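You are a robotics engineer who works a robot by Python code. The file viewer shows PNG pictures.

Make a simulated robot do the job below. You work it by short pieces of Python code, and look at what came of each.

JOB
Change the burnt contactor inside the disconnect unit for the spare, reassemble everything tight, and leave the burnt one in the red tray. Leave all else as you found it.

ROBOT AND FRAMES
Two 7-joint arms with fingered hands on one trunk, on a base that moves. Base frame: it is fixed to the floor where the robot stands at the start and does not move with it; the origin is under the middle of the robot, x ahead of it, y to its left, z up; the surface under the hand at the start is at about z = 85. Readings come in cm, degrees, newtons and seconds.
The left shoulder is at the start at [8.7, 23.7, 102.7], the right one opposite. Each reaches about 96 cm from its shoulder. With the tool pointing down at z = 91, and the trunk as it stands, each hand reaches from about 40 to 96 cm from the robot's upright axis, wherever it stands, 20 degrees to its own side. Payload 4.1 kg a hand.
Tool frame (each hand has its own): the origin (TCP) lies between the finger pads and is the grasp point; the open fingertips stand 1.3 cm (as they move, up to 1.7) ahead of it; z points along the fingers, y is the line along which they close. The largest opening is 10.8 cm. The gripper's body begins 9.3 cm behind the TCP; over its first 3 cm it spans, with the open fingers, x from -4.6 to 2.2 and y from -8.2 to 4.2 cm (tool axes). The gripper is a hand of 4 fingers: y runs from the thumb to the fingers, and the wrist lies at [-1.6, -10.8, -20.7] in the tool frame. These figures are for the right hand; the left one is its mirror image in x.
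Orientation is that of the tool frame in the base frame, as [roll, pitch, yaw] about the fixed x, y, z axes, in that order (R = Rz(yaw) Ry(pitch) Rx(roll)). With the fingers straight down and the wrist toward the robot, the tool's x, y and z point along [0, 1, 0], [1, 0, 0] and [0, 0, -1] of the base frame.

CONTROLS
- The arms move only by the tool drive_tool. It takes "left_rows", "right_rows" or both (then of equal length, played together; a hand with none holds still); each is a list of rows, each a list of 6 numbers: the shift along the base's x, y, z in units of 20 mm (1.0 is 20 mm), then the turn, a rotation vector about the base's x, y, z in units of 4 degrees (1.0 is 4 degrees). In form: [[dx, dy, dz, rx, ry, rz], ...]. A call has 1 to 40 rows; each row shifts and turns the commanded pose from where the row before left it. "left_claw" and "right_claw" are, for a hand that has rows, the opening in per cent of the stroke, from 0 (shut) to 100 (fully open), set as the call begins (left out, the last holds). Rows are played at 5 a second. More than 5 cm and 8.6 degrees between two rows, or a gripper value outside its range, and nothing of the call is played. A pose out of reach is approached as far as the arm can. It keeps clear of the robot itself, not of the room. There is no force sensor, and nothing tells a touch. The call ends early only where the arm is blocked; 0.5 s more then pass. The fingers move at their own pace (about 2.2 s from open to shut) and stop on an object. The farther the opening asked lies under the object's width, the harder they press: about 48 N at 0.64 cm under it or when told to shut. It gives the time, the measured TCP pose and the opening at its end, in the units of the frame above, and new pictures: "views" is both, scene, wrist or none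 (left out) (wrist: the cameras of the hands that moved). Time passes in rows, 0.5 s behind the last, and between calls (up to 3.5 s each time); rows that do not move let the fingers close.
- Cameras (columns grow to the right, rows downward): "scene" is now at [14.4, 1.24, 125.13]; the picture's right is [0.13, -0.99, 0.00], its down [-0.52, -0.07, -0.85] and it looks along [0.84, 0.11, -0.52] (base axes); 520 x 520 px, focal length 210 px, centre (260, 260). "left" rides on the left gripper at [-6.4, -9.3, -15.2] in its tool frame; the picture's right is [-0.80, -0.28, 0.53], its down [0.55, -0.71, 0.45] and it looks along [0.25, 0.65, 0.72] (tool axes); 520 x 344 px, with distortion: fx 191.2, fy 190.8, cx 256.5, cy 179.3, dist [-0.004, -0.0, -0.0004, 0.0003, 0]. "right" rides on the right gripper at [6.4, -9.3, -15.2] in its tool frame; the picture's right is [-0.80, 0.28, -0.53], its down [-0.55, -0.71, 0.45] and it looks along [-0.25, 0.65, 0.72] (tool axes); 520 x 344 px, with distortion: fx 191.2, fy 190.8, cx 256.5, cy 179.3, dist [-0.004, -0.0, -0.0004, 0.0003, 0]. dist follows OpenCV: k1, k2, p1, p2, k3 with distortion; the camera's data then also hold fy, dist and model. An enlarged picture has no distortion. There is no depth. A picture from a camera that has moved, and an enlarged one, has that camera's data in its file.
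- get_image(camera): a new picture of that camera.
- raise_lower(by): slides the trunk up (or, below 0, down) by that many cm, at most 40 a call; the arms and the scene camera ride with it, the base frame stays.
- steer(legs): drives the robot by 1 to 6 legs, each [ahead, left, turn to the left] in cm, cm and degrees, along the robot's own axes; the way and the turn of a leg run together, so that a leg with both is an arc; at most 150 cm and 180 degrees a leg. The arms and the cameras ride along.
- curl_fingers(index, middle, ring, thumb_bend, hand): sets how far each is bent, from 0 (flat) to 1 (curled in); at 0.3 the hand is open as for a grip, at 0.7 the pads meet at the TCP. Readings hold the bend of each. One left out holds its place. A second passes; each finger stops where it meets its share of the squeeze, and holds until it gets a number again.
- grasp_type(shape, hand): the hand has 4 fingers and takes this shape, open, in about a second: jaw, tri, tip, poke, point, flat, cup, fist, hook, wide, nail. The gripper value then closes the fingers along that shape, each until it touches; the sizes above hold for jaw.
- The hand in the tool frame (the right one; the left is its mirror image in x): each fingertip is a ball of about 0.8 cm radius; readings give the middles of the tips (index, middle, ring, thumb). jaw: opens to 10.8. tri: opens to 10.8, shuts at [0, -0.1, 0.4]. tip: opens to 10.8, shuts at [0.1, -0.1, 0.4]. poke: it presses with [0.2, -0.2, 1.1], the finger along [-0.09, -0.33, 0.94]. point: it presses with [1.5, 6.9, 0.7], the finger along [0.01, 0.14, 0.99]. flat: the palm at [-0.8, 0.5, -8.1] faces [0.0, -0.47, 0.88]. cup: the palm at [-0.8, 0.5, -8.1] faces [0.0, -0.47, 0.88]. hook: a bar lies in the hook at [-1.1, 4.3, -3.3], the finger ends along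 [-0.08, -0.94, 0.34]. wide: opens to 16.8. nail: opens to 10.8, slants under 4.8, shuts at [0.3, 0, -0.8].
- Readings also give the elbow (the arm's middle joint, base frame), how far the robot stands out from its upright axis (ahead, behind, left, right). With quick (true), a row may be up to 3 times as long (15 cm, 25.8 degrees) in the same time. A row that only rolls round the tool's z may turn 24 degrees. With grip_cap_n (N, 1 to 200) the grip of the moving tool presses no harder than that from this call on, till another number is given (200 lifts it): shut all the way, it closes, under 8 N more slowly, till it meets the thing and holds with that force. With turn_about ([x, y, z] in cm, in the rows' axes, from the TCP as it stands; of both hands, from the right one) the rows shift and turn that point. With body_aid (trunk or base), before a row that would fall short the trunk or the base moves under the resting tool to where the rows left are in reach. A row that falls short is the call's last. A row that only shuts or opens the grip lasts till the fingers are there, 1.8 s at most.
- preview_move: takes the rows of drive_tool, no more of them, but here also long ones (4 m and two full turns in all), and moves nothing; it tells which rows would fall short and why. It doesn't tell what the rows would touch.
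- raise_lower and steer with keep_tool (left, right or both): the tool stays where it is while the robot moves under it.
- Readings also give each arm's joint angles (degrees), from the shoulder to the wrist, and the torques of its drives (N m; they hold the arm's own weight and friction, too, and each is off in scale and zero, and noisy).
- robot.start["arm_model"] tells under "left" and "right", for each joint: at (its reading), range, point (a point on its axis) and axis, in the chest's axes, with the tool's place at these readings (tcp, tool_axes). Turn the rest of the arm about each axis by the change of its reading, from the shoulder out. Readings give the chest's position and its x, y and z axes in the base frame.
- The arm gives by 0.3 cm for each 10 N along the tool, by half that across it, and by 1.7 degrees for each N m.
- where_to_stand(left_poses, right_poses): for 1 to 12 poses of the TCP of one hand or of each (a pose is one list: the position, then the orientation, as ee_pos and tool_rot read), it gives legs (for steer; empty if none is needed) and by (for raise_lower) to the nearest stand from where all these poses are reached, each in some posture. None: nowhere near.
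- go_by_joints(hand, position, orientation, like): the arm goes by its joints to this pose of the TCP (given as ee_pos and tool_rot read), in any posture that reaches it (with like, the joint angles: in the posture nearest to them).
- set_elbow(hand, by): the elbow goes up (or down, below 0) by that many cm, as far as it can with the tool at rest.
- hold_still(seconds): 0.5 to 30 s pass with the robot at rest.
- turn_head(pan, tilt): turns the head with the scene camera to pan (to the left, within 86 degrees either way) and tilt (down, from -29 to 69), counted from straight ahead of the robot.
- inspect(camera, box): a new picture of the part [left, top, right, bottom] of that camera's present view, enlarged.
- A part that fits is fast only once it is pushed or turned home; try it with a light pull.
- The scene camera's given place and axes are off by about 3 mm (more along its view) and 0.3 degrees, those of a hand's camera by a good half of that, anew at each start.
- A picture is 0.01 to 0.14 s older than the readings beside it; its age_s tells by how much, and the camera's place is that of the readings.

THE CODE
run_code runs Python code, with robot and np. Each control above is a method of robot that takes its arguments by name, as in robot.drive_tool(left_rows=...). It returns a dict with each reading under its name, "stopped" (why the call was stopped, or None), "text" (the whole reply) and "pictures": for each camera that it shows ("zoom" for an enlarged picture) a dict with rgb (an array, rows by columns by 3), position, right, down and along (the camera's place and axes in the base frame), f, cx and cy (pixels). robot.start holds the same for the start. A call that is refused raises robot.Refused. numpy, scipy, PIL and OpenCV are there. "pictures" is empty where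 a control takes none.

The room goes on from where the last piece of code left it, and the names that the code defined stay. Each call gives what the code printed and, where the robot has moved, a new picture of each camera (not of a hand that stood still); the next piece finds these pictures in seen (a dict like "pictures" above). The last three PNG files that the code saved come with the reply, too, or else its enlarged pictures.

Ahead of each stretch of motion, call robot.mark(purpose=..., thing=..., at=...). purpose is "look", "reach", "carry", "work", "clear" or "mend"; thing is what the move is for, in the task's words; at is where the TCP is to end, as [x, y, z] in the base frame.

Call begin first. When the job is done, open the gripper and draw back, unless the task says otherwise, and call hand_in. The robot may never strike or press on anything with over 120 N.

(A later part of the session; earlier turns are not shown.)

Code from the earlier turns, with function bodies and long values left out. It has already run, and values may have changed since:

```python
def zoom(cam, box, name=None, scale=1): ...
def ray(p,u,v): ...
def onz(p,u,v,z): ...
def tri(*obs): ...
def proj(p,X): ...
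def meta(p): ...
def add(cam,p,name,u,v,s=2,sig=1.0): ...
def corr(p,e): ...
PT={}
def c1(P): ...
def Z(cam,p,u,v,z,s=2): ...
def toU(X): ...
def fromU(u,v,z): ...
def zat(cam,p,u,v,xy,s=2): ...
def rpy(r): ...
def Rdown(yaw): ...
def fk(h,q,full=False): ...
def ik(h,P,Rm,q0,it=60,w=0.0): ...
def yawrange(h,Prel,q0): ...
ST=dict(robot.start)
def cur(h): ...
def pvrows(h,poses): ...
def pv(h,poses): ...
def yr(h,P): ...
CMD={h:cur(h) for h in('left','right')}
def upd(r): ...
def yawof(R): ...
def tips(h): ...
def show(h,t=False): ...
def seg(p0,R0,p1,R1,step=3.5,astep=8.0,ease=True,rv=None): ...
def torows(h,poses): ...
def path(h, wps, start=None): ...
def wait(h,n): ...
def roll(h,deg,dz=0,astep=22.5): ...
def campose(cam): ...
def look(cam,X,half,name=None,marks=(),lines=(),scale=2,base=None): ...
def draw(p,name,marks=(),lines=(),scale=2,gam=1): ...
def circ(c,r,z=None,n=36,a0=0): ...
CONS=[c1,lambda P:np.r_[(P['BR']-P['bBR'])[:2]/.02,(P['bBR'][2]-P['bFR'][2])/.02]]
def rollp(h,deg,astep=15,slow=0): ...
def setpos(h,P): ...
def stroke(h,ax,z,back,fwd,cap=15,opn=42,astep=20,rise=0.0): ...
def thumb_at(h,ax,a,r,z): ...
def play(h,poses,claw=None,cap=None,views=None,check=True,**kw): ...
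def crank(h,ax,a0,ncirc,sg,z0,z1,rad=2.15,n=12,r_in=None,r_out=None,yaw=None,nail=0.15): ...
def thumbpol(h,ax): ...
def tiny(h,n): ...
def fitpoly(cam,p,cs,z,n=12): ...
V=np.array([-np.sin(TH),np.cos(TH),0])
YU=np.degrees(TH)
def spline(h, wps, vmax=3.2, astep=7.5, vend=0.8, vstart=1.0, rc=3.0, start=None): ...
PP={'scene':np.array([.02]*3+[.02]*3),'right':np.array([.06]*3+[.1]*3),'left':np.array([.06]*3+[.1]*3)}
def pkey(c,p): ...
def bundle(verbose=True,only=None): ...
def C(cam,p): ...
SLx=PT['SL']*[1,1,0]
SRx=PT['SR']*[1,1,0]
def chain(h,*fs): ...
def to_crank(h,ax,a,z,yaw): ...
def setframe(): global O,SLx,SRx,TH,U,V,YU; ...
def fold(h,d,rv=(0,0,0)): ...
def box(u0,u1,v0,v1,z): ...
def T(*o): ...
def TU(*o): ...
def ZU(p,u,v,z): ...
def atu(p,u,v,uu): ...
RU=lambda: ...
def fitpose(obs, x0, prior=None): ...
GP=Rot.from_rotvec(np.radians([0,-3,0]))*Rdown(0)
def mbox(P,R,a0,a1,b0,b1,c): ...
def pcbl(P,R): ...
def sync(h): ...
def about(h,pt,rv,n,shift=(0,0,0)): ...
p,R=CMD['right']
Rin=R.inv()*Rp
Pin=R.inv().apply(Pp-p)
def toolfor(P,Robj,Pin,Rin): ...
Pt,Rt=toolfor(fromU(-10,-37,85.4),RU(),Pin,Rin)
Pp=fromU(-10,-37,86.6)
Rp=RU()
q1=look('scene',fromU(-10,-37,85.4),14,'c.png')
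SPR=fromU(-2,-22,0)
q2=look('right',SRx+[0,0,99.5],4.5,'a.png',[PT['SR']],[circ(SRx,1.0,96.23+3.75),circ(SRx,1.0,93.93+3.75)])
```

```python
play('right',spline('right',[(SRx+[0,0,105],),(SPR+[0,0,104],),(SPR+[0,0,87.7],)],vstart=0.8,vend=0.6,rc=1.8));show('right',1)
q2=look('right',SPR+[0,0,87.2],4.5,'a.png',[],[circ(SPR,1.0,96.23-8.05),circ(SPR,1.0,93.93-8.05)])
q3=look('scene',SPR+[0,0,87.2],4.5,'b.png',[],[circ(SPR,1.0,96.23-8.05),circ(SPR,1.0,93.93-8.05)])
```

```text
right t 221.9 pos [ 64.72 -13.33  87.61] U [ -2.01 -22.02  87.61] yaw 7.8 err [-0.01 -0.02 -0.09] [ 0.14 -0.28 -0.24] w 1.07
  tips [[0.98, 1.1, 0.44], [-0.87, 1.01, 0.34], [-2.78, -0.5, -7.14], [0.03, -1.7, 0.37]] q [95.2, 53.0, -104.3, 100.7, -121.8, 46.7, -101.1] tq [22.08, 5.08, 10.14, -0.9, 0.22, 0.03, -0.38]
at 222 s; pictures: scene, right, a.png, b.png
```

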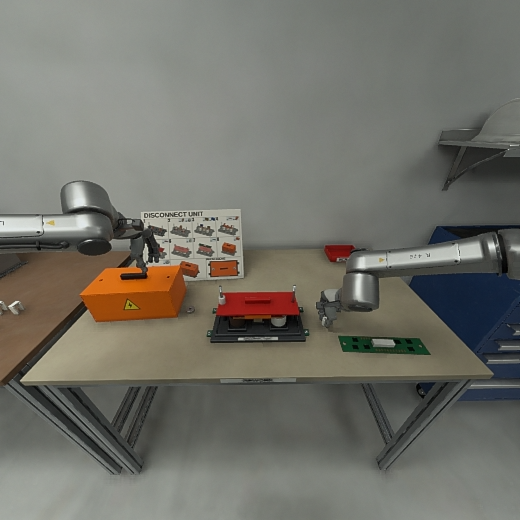

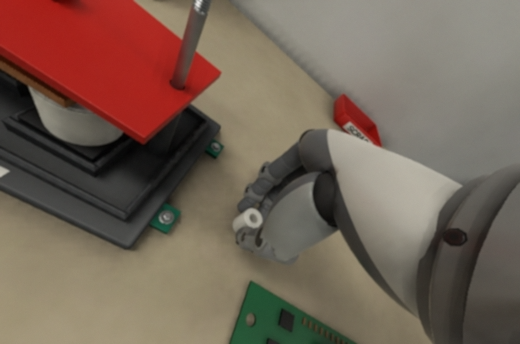

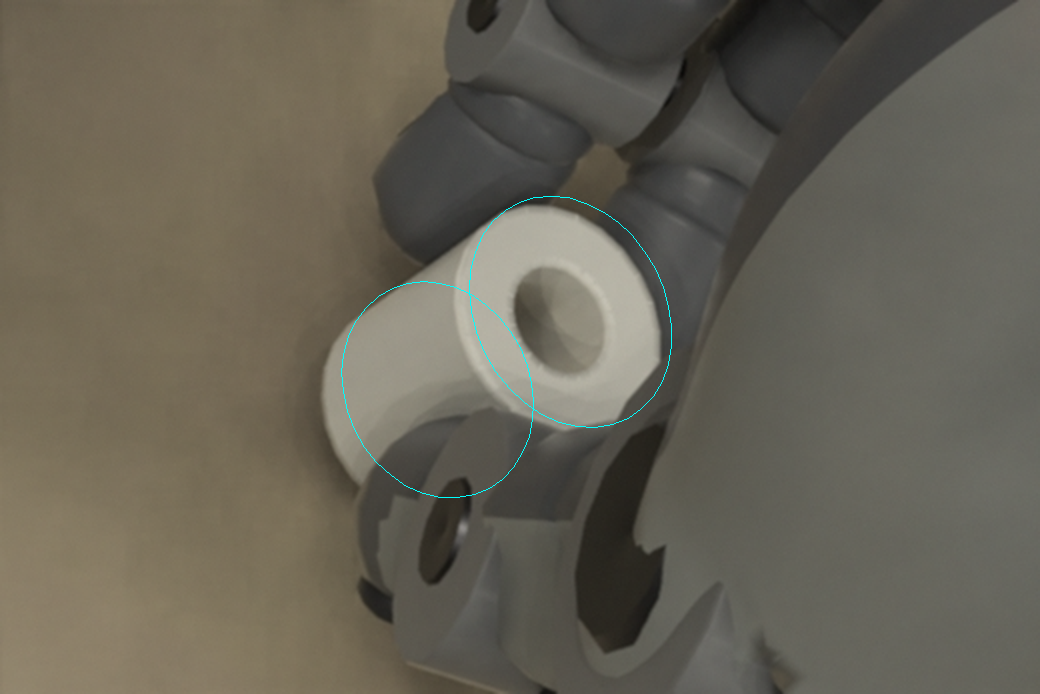

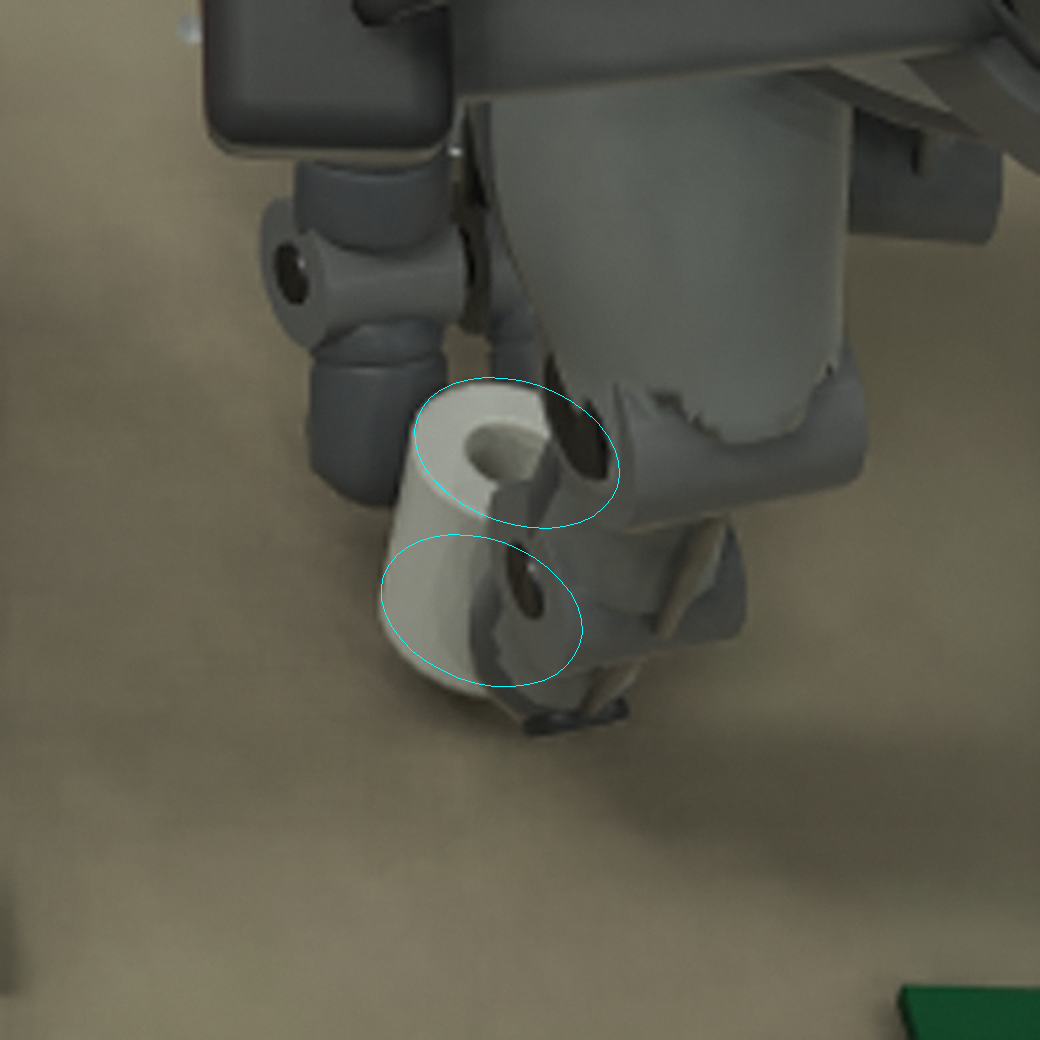

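```python
play('right',path('right',[(SPR+[0,0,86.95],None,0.4)]));show('right')
robot.mark(purpose='clear',thing='right spacer',at=list(SPR+[0,0,93]))
play('right',wait('right',1),claw=33);show('right')
play('right',spline('right',[(SPR+[0,0,94],)]));show('right')
qSPR=look('right',SPR+[0,0,87.2],4.5,'a.png',[],[circ(SPR,1.0,87.45),circ(SPR,1.0,85.15)])
robot.mark(purpose='reach',thing='left spacer',at=list(SLx+[0,0,95.7]))
fold('left',[-0.08,-0.05,-0.12],[0,0.15,0.1])
play('left',spline('left',[(SLx+[0,0,105.5],YU),(SLx+[0,0,95.75],)],rc=2.5,vend=0.5),claw=33);show('left',1)
q2=look('left',SLx+[0,0,96.5],4.5,'b.png',[PT['SL']],[circ(SLx,1.0,96.23),circ(SLx,1.0,93.93)])
qSPRs=look('scene',SPR+[0,0,87.2],4.5,'c.png',[],[circ(SPR,1.0,87.45),circ(SPR,1.0,85.15)])
```

```text
right t 222.8 pos [ 64.77 -13.32  87.01] U [ -1.96 -22.02  87.01] yaw 7.8 err [ 0.04 -0.01  0.06] [ 0.14 -0.28 -0.24] w 1.12
right t 224.4 pos [ 64.79 -13.32  87.01] U [ -1.94 -22.02  87.01] yaw 7.8 err [ 0.06 -0.01  0.06] [ 0.14 -0.28 -0.24] w 3.33
right t 226.0 pos [ 64.84 -13.52  93.99] U [ -1.92 -22.22  93.99] yaw 7.8 err [ 0.11 -0.21 -0.01] [ 0.25 -0.37 -0.24] w 3.45
left t 229.1 pos [61.99 19.82 95.72] U [-0.08 11.19 95.72] yaw 7.8 err [-0.08 -0.   -0.03] [ 0.07  0.21 -0.23] w 3.53
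  tips [[-1.04, 2.51, 0.39], [0.86, 2.51, 0.45], [2.7, -0.73, -6.03], [0.21, -2.69, 0.26]] q [92.5, 66.8, -102.5, 128.7, 47.3, -67.1, 103.6] tq [19.71, 4.73, 8.59, -0.93, -1.36, -0.08, 0.05]
at 229 s; pictures: scene, right, left, a.png, b.png, c.png
```

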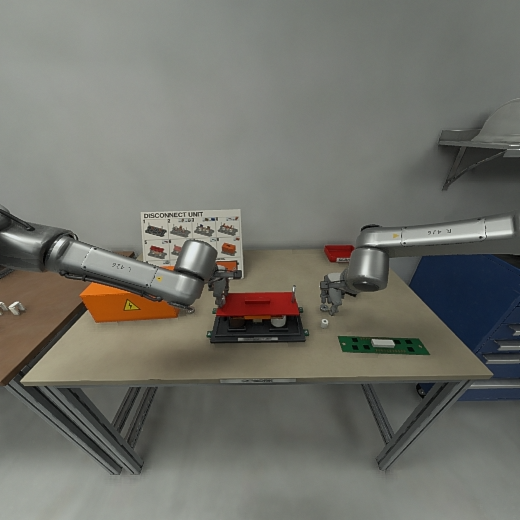

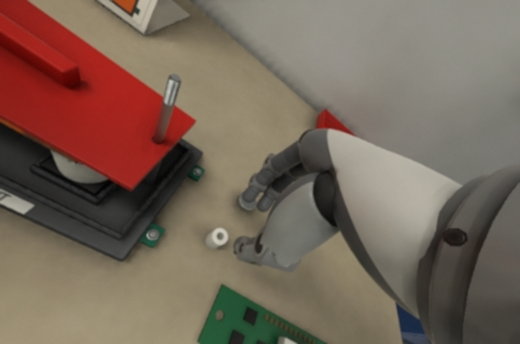

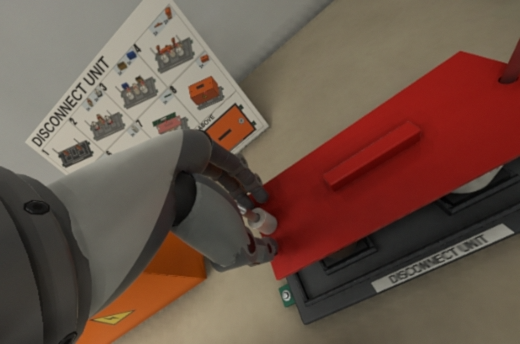

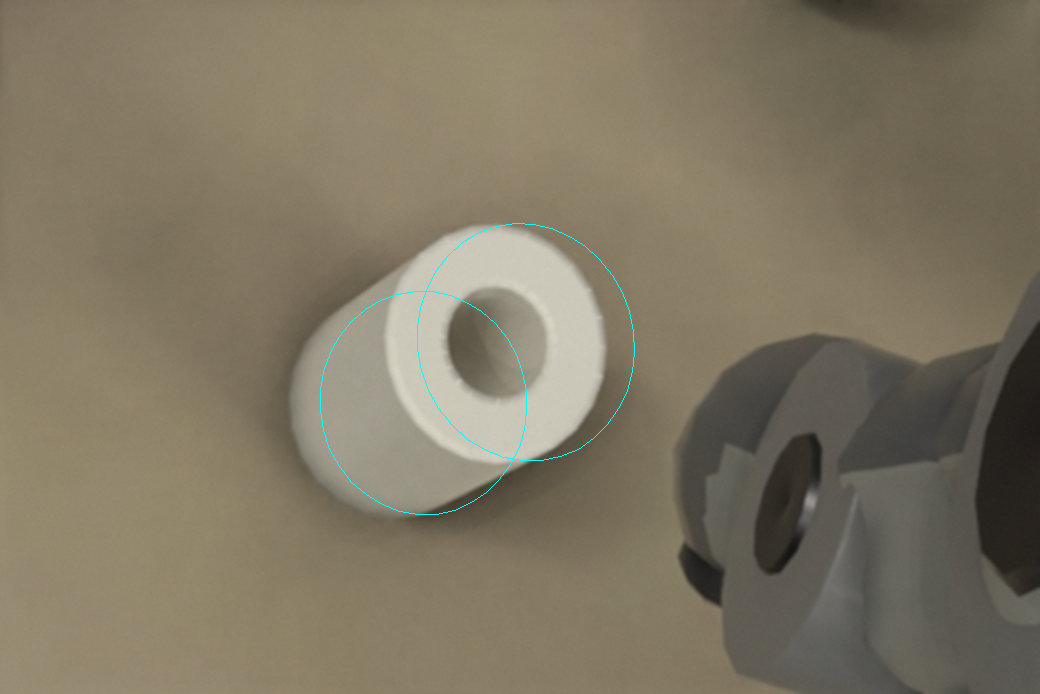

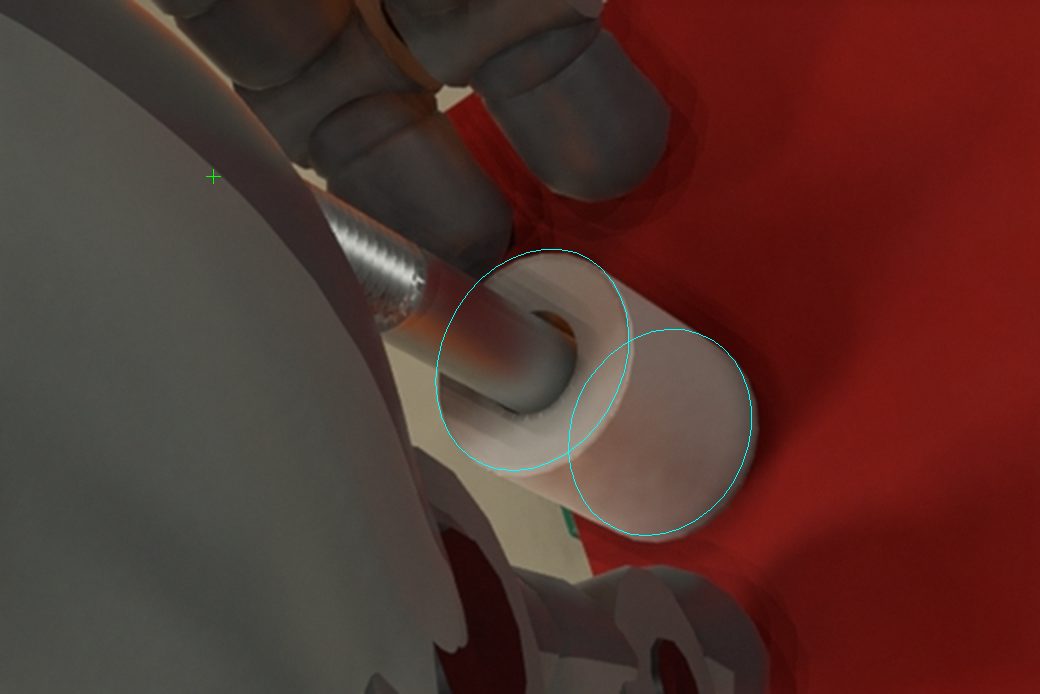

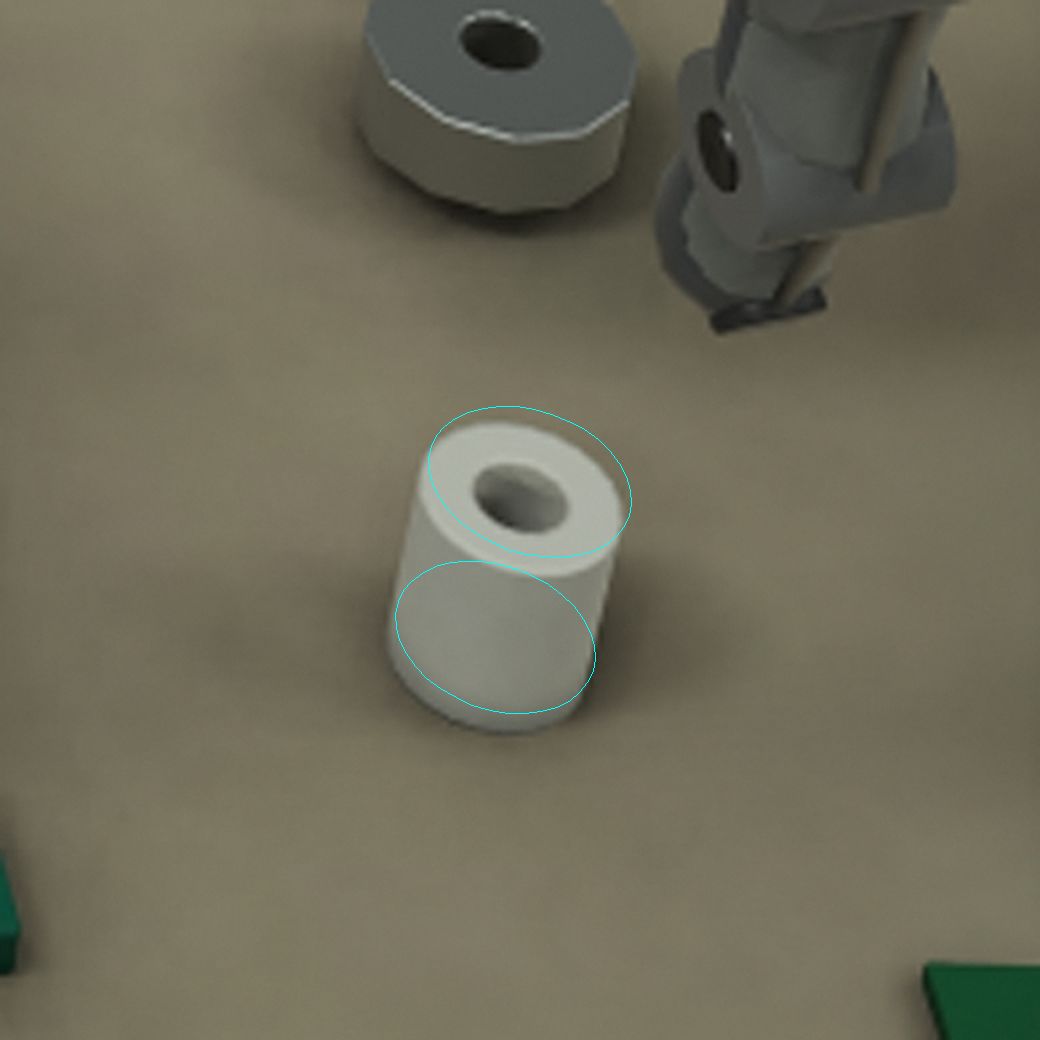

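```python
add('right',qSPR,'SPR',496,343,sig=2);add('scene',qSPRs,'SPR',521,498,sig=2)
play('left',wait('left',3),claw=0,cap=10);show('left',1)
SPL=fromU(-3,21,0)
robot.mark(purpose='carry',thing='left spacer',at=list(SPL+[0,0,87]))
ps=chain('left',lambda:spline('left',[(SLx+[0,0,102.5],)],vstart=0.4,vmax=1.0,vend=1.0),lambda:spline('left',[(SLx+[0,0,105],),(SPL+[0,0,104],),(SPL+[0,0,87.7],)],vstart=1.0,vend=0.6,rc=1.8))
play('left',ps);show('left',1)
q2=look('left',SPL+[0,0,87.2],4.5,'a.png',[],[circ(SPL,1.0,96.23-8.05),circ(SPL,1.0,93.93-8.05)])
q3=look('scene',fromU(0,0,95),7,'b.png',[],[box(-.7,.7,-4,4,95.7),box(-.7,.7,-4,4,93.93)])
```

```text
left t 232.0 pos [61.95 19.84 95.75] U [-0.12 11.21 95.75] yaw 7.8 err [-0.12  0.02  0.  ] [-0.03  0.2  -0.24] w 1.06
  tips [[-0.97, 1.08, 0.43], [1.01, 1.39, 0.37], [2.69, -0.36, -7.15], [0.0, -1.5, 0.36]] q [92.4, 67.0, -102.5, 128.7, 47.3, -67.0, 103.5] tq [18.83, 6.23, 8.13, -2.24, -1.23, -0.59, -0.01]
left t 236.7 pos [57.73 29.09 87.48] U [-3.01 20.96 87.48] yaw 7.8 err [-0.   -0.04 -0.22] [-0.03  0.2  -0.24] w 1.14
  tips [[-0.92, 1.06, 0.51], [1.01, 1.39, 0.37], [2.69, -0.36, -7.15], [0.0, -1.5, 0.36]] q [78.6, 77.8, -106.4, 131.2, 29.5, -59.2, 103.8] tq [16.49, 7.24, 8.16, 0.84, -1.23, -0.18, 0.14]
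at 237 s; pictures: scene, left, a.png, b.png
```

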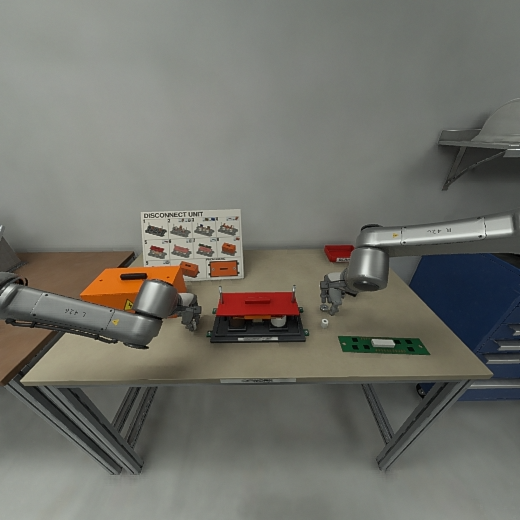

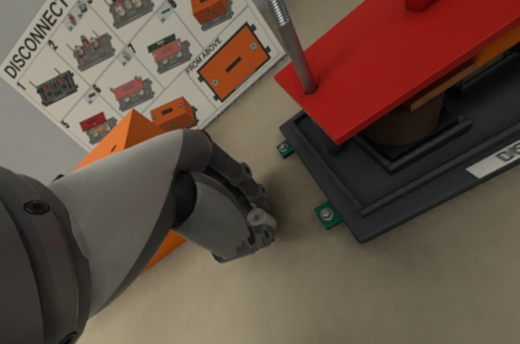

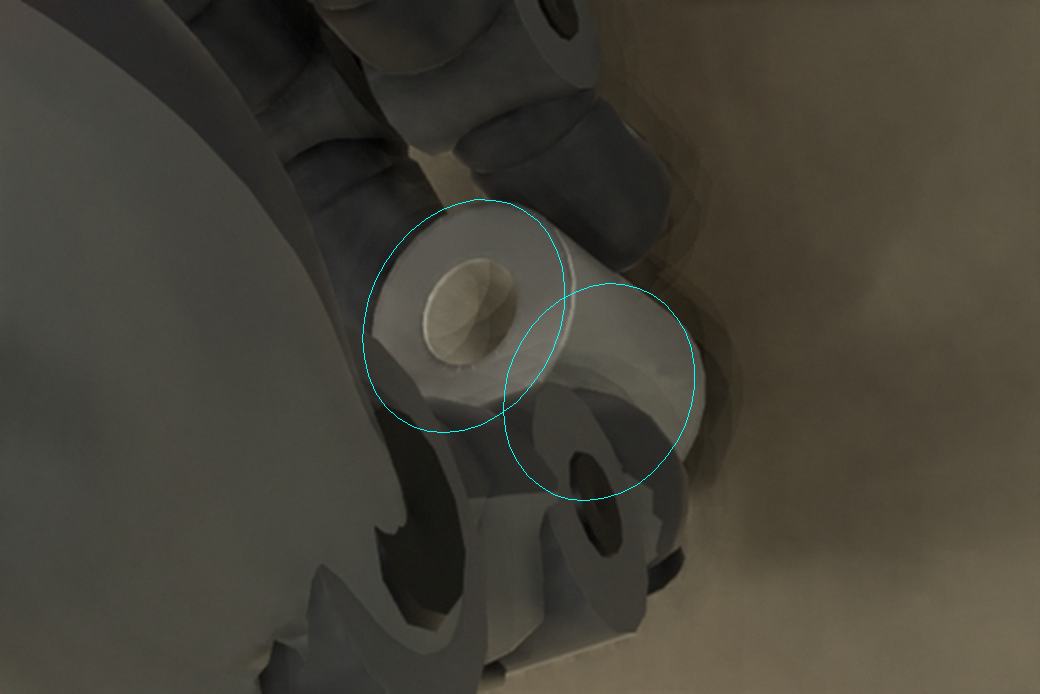

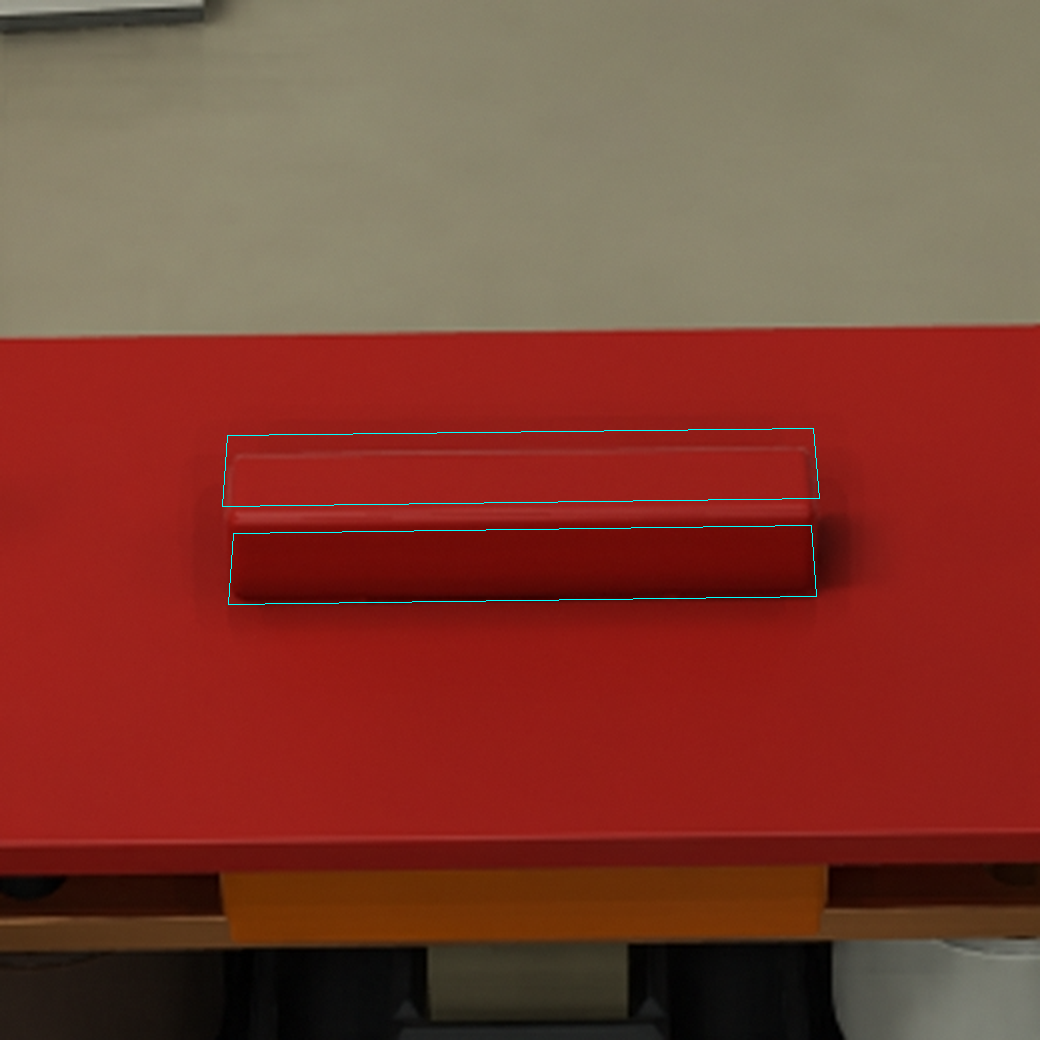

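```python
play('left',path('left',[(SPL+[0,0,87.0],None,0.4)]));show('left')
robot.mark(purpose='clear',thing='left spacer',at=list(SPL+[0,0,93]))
play('left',wait('left',1),claw=31);show('left')
robot.mark(purpose='reach',thing='red shield',at=list(fromU(0,0,95.35)))
RG=RU()*GP
play('left',spline('left',[(SPL+[0,0,105],),(fromU(0,0,105),RG),(fromU(0,0,97.6),)],rc=3));show('left',1)
qSPLs=look('scene',SPL+[0,0,87.2],4.5,'c.png',[],[circ(SPL,1.0,87.45),circ(SPL,1.0,85.15)])
def shl(P,R): return [mbox(P,R,-4.95,4.95,-12.37,12.37,0),mbox(P,R,-.7,.7,-4,4,1.5),mbox(P,R,-.7,.7,-4,4,0)]
q2=look('left',fromU(0,-4,94.5),12,'a.png',[PT['SR']],shl(fromU(0,0,93.93),RU()))
q1=look('scene',fromU(0,0,95),15,'b.png',[],shl(fromU(0,0,93.93),RU()))
```

```text
left t 237.6 pos [57.74 29.1  87.06] U [-3.   20.97 87.06] yaw 7.8 err [ 0.01 -0.03  0.06] [-0.03  0.2  -0.24] w 1.12
left t 238.9 pos [57.73 29.11 87.06] U [-3.   20.98 87.06] yaw 7.8 err [-0.   -0.02  0.06] [-0.03  0.2  -0.24] w 3.22
left t 242.9 pos [63.58  8.69 97.68] U [-0.07 -0.05 97.68] yaw 7.9 err [-0.06 -0.06  0.08] [-0.    0.   -0.14] w 3.35
  tips [[-0.87, 2.37, 0.59], [0.98, 2.51, 0.45], [2.67, -0.86, -5.95], [0.12, -2.44, 0.25]] q [98.0, 51.4, -101.0, 123.9, 50.4, -74.2, 112.3] tq [21.26, 5.3, 8.54, -2.04, -1.35, -0.25, 0.06]
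at 243 s; pictures: scene, left, c.png, a.png, b.png
```

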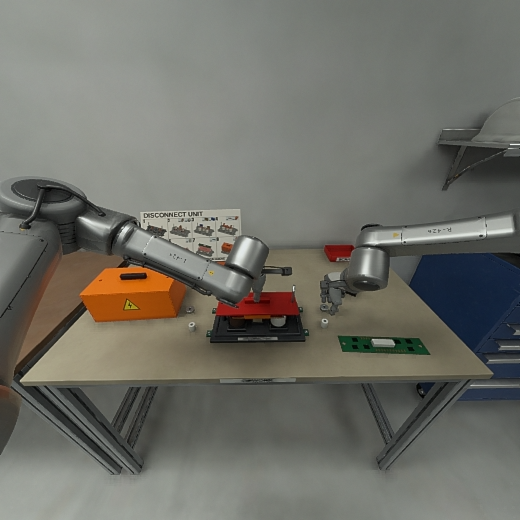

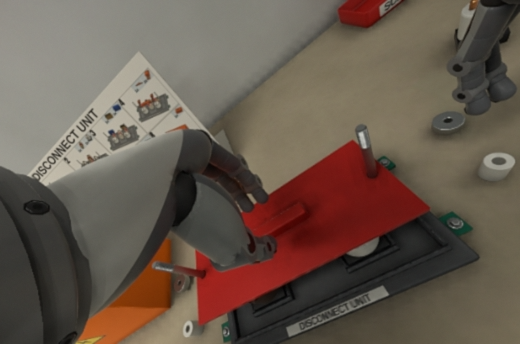

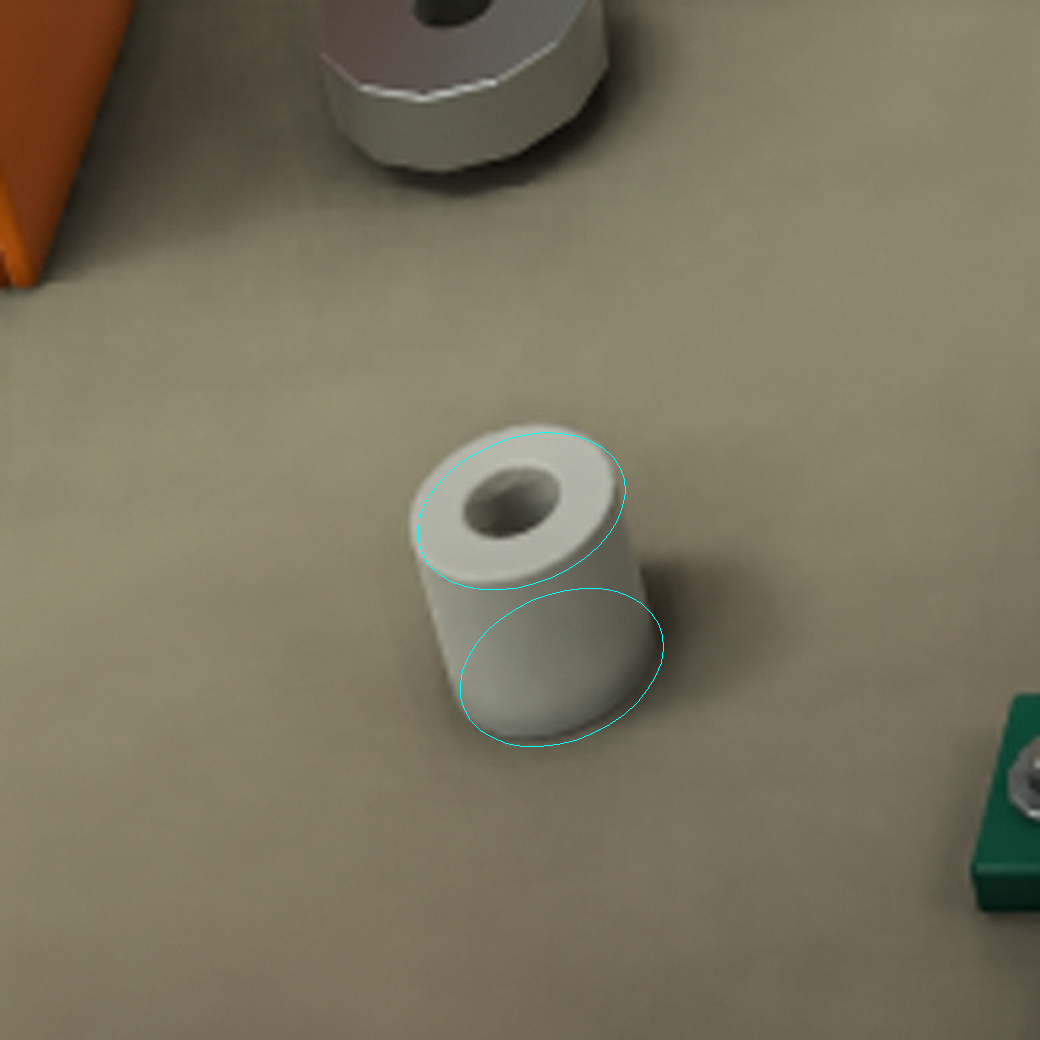

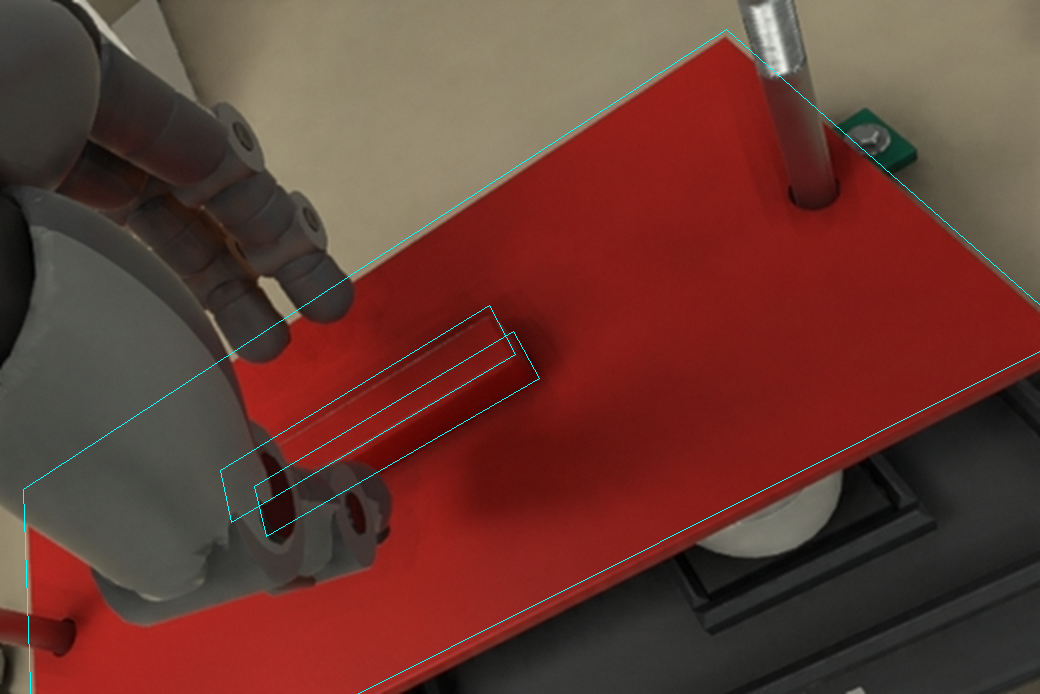

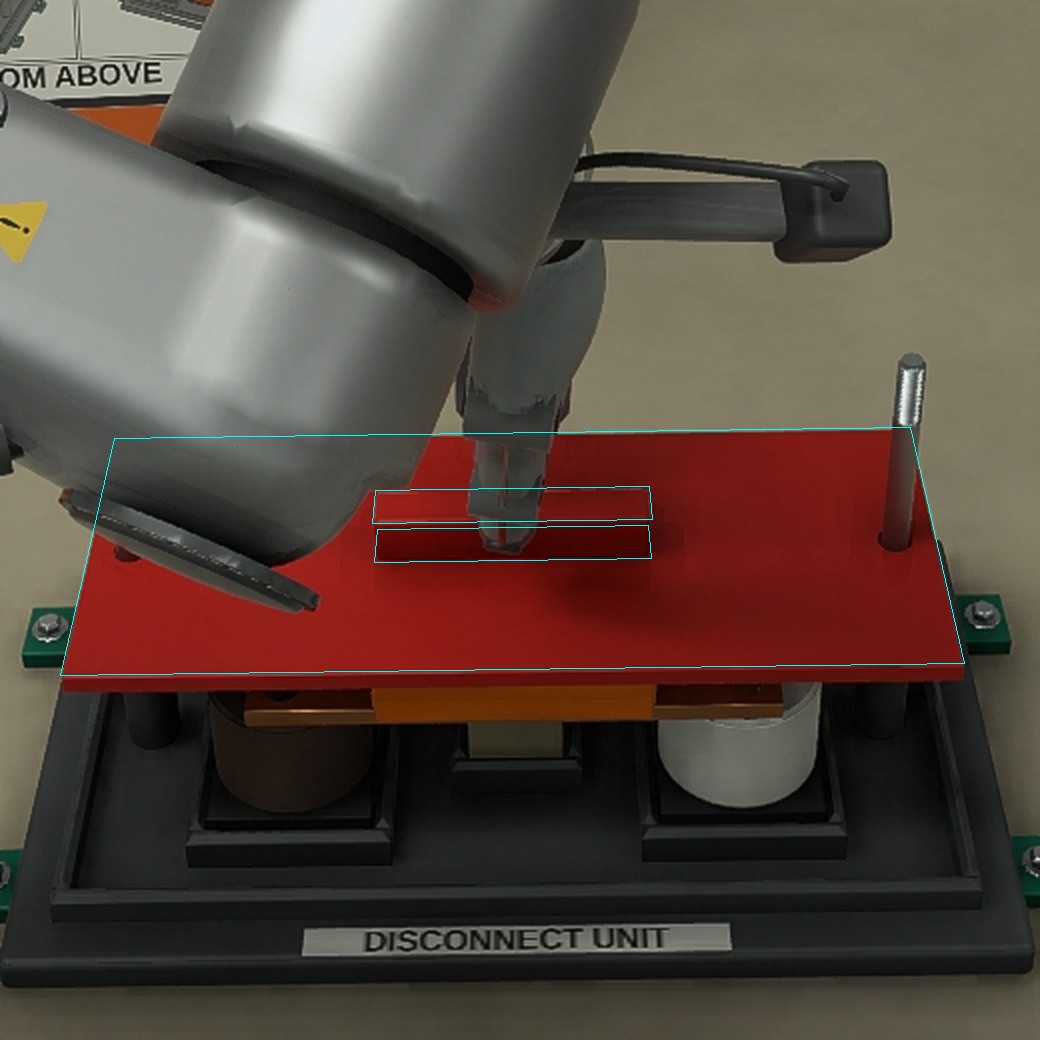

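```python
add('scene',qSPLs,'SPL',512,502,sig=2);CONS.append(lambda P:(P['SPL'][2]-P['SPR'][2])/.02)
play('left',spline('left',[(fromU(0,0,95.3),)],vend=0.4,vstart=0.7));show('left')
play('left',wait('left',4),claw=0,cap=16);show('left',1)
t=np.array(ST['left_fingertips']);assert t[0,1]<1.5 and t[1,1]<1.5 and t[3,1]>-1.7
robot.mark(purpose='carry',thing='red shield',at=list(fromU(-8,40,87)))
play('left',spline('left',[(fromU(0,0,98.3),)],vstart=0.35,vmax=0.7,vend=0.6));show('left',1)
q2=look('left',fromU(0,-4,97.5),12,'a.png',[PT['SR']],shl(fromU(0,0,96.9),RU()))
q1=look('scene',fromU(0,0,95),15,'b.png',[],shl(fromU(0,0,96.9),RU()))
```

```text
left t 244.0 pos [63.52  8.66 95.28] U [-0.13 -0.08 95.28] yaw 7.9 err [-0.12 -0.09 -0.02] [-0.01  0.1  -0.14] w 3.35
left t 246.5 pos [63.56  8.66 95.29] U [-0.09 -0.08 95.29] yaw 7.7 err [-0.08 -0.09 -0.01] [-0.1  -0.01 -0.34] w 1.05
  tips [[-0.93, 1.21, 0.4], [0.97, 1.2, 0.36], [2.77, -0.6, -7.07], [-0.08, -1.32, 0.2]] q [95.4, 50.3, -101.7, 123.3, 47.3, -74.2, 113.5] tq [20.85, 5.69, 8.89, -0.81, -1.1, -0.17, 0.09]
left t 248.0 pos [63.57  8.62 98.39] U [-0.09 -0.12 98.39] yaw 7.7 err [-0.07 -0.13  0.09] [-0.11  0.09 -0.34] w 0.99
  tips [[-0.93, 1.21, 0.4], [0.99, 1.13, 0.57], [2.7, -0.4, -7.08], [-0.08, -1.32, 0.2]] q [98.5, 51.7, -100.5, 123.9, 51.3, -74.2, 111.7] tq [22.69, 5.65, 10.09, -2.53, -1.51, -0.38, 0.06]
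at 248 s; pictures: scene, left, a.png, b.png
```

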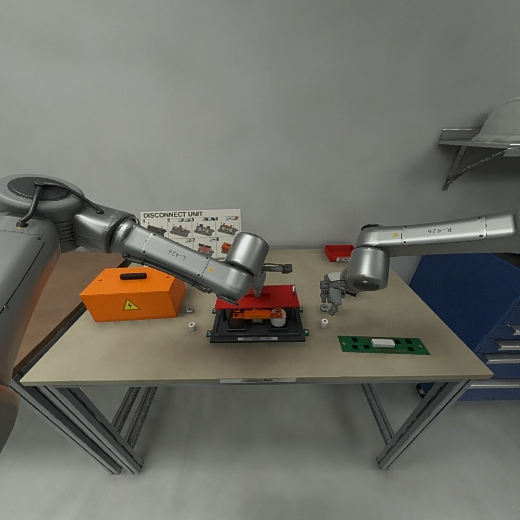

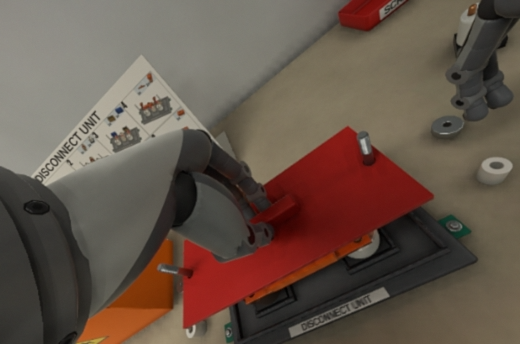

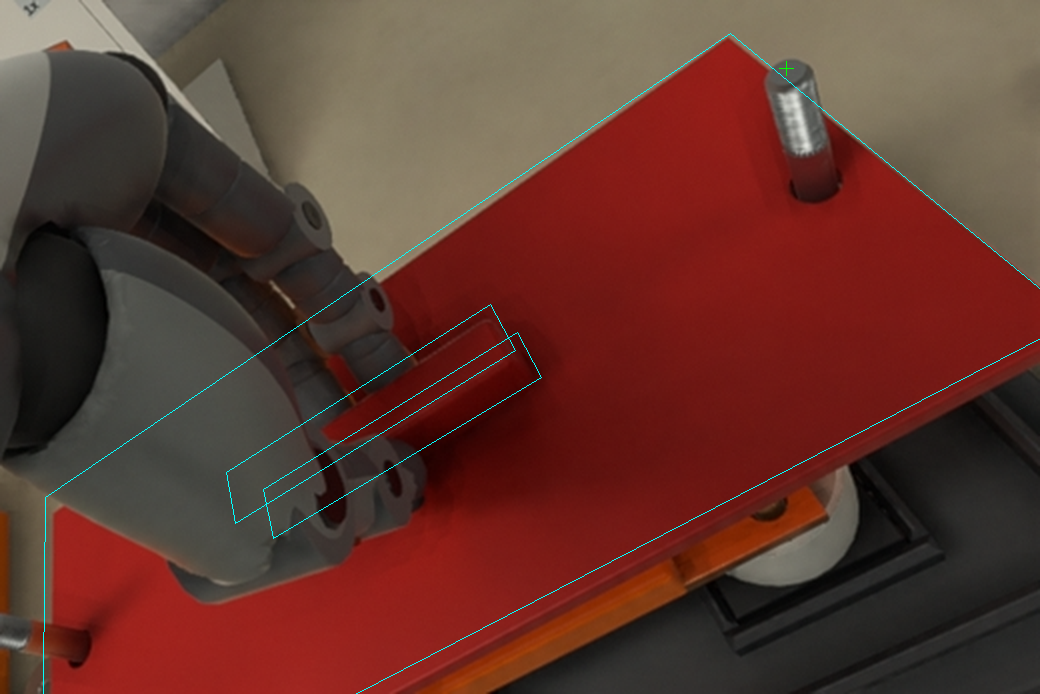

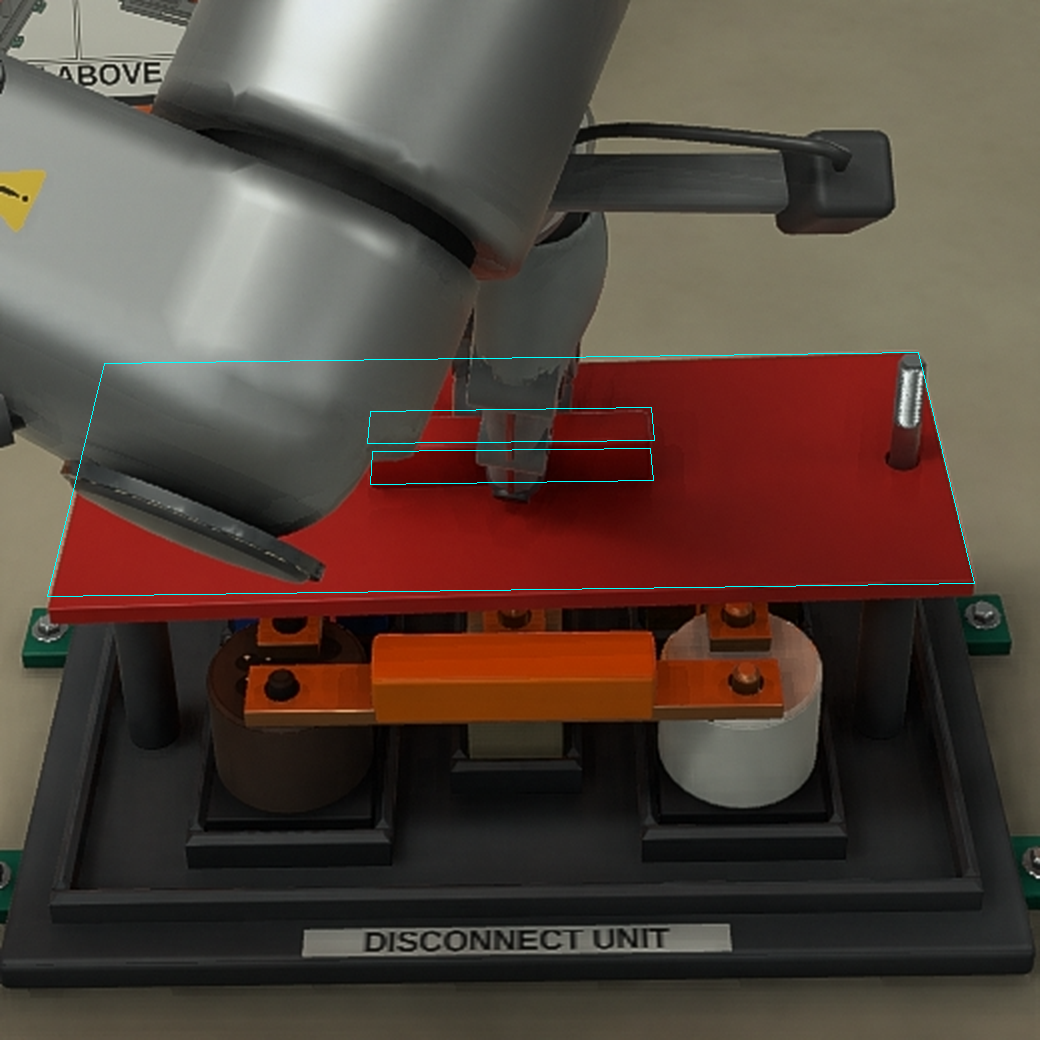

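```python
play('left',spline('left',[(fromU(0,0,104.3),)],vstart=0.5,vmax=0.8,vend=0.7));show('left',1)
q2=look('left',fromU(0,-4,103),12,'a.png',[PT['SR']],shl(fromU(0,0,102.9),RU()))
q1=look('scene',fromU(0,0,97),15,'b.png',[],shl(fromU(0,0,102.9),RU()))
```

```text
left t 250.2 pos [ 63.61   8.67 104.38] U [ -0.04  -0.08 104.38] yaw 7.8 err [-0.03 -0.08  0.08] [-0.11  0.09 -0.24] w 0.95
  tips [[-0.93, 1.03, 0.38], [0.99, 1.13, 0.57], [2.7, -0.4, -7.08], [0.08, -1.42, 0.25]] q [104.1, 54.1, -97.2, 124.1, 59.6, -75.3, 107.5] tq [22.46, 4.71, 9.39, -3.17, -1.56, -0.35, 0.15]
at 250 s; pictures: scene, left, a.png, b.png
```

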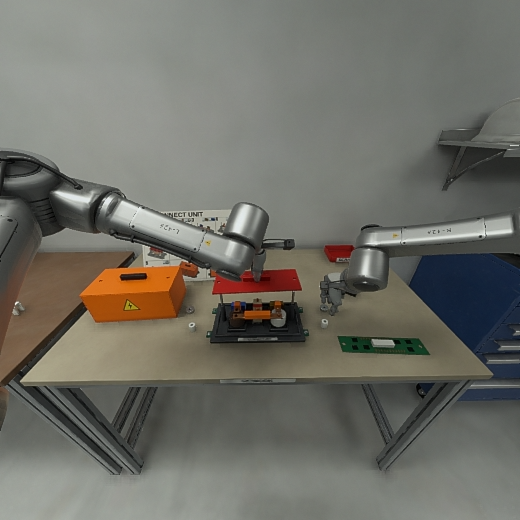

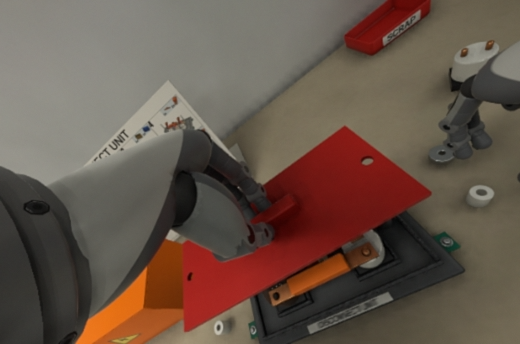

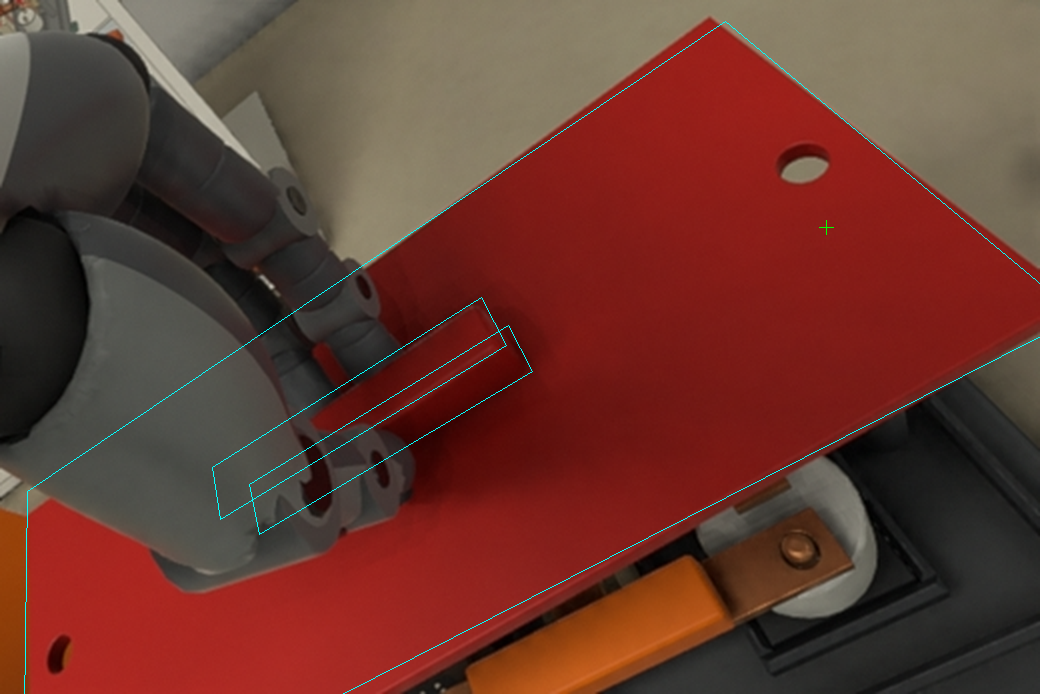

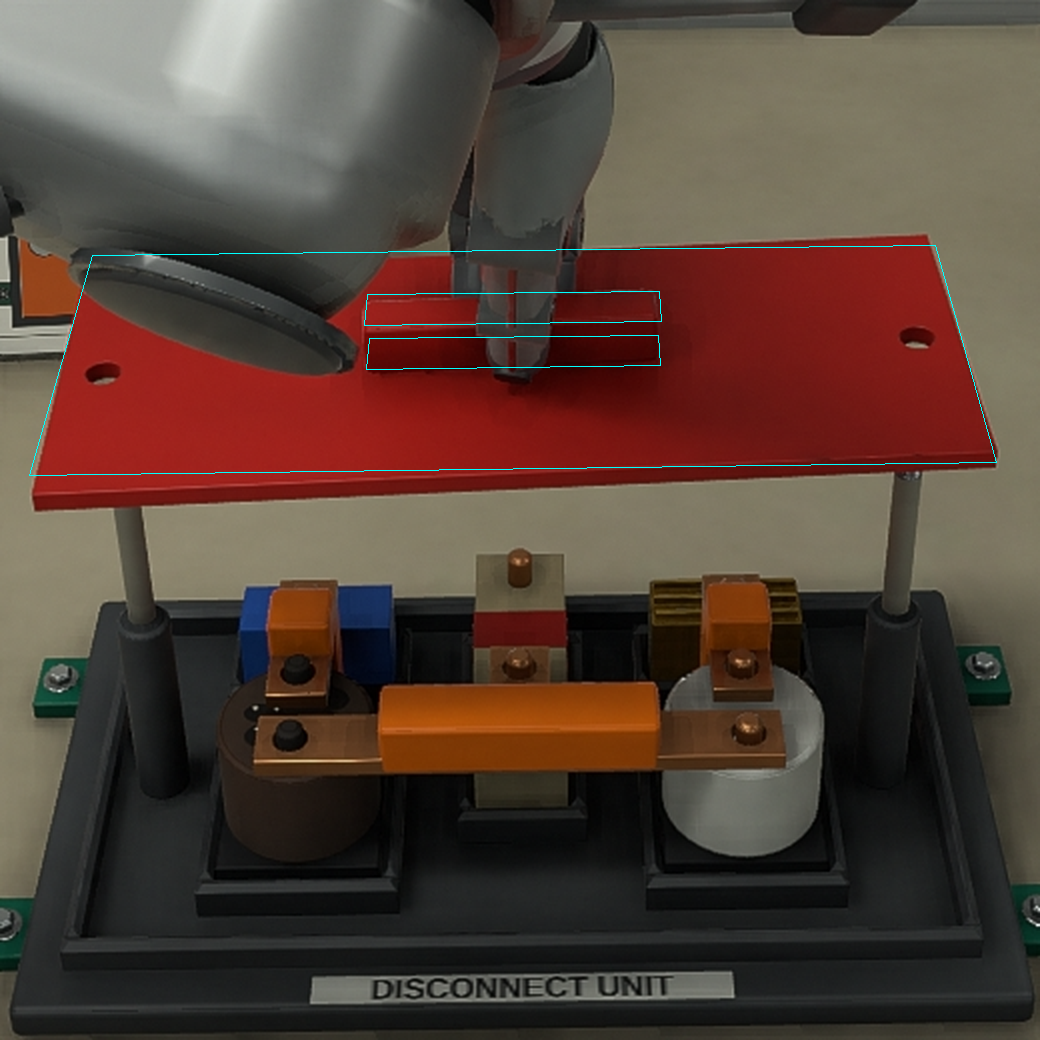

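```python
SH=fromU(-8.5,40,0)
play('left',spline('left',[(fromU(-3,5,106),),(fromU(-8.5,38,104),),(SH+[0,0,98],),(SH+[0,0,88.2],)],vmax=2.4,vend=0.6,rc=2.5));show('left',1)
q2=look('left',SH+[0,0,86.8]-4*V,12,'a.png',[],shl(SH+[0,0,86.8],RU()))
qi1=look('scene',fromU(0,0,90),10,'b.png');qi2=look('scene',fromU(1,6.5,91),5,'c.png')
```

```text
left t 255.9 pos [49.46 47.22 88.08] U [-8.66 40.07 88.08] yaw 7.8 err [-0.17  0.05 -0.12] [-0.11  0.09 -0.24] w 0.94
  tips [[-0.93, 1.03, 0.38], [1.0, 1.04, 0.31], [2.7, -0.4, -7.08], [0.08, -1.42, 0.25]] q [76.4, 105.6, -118.8, 130.1, 12.9, -33.8, 98.1] tq [9.29, 6.85, 8.13, 0.2, -0.83, -0.08, 0.01]
at 256 s; pictures: scene, left, a.png, b.png, c.png
```

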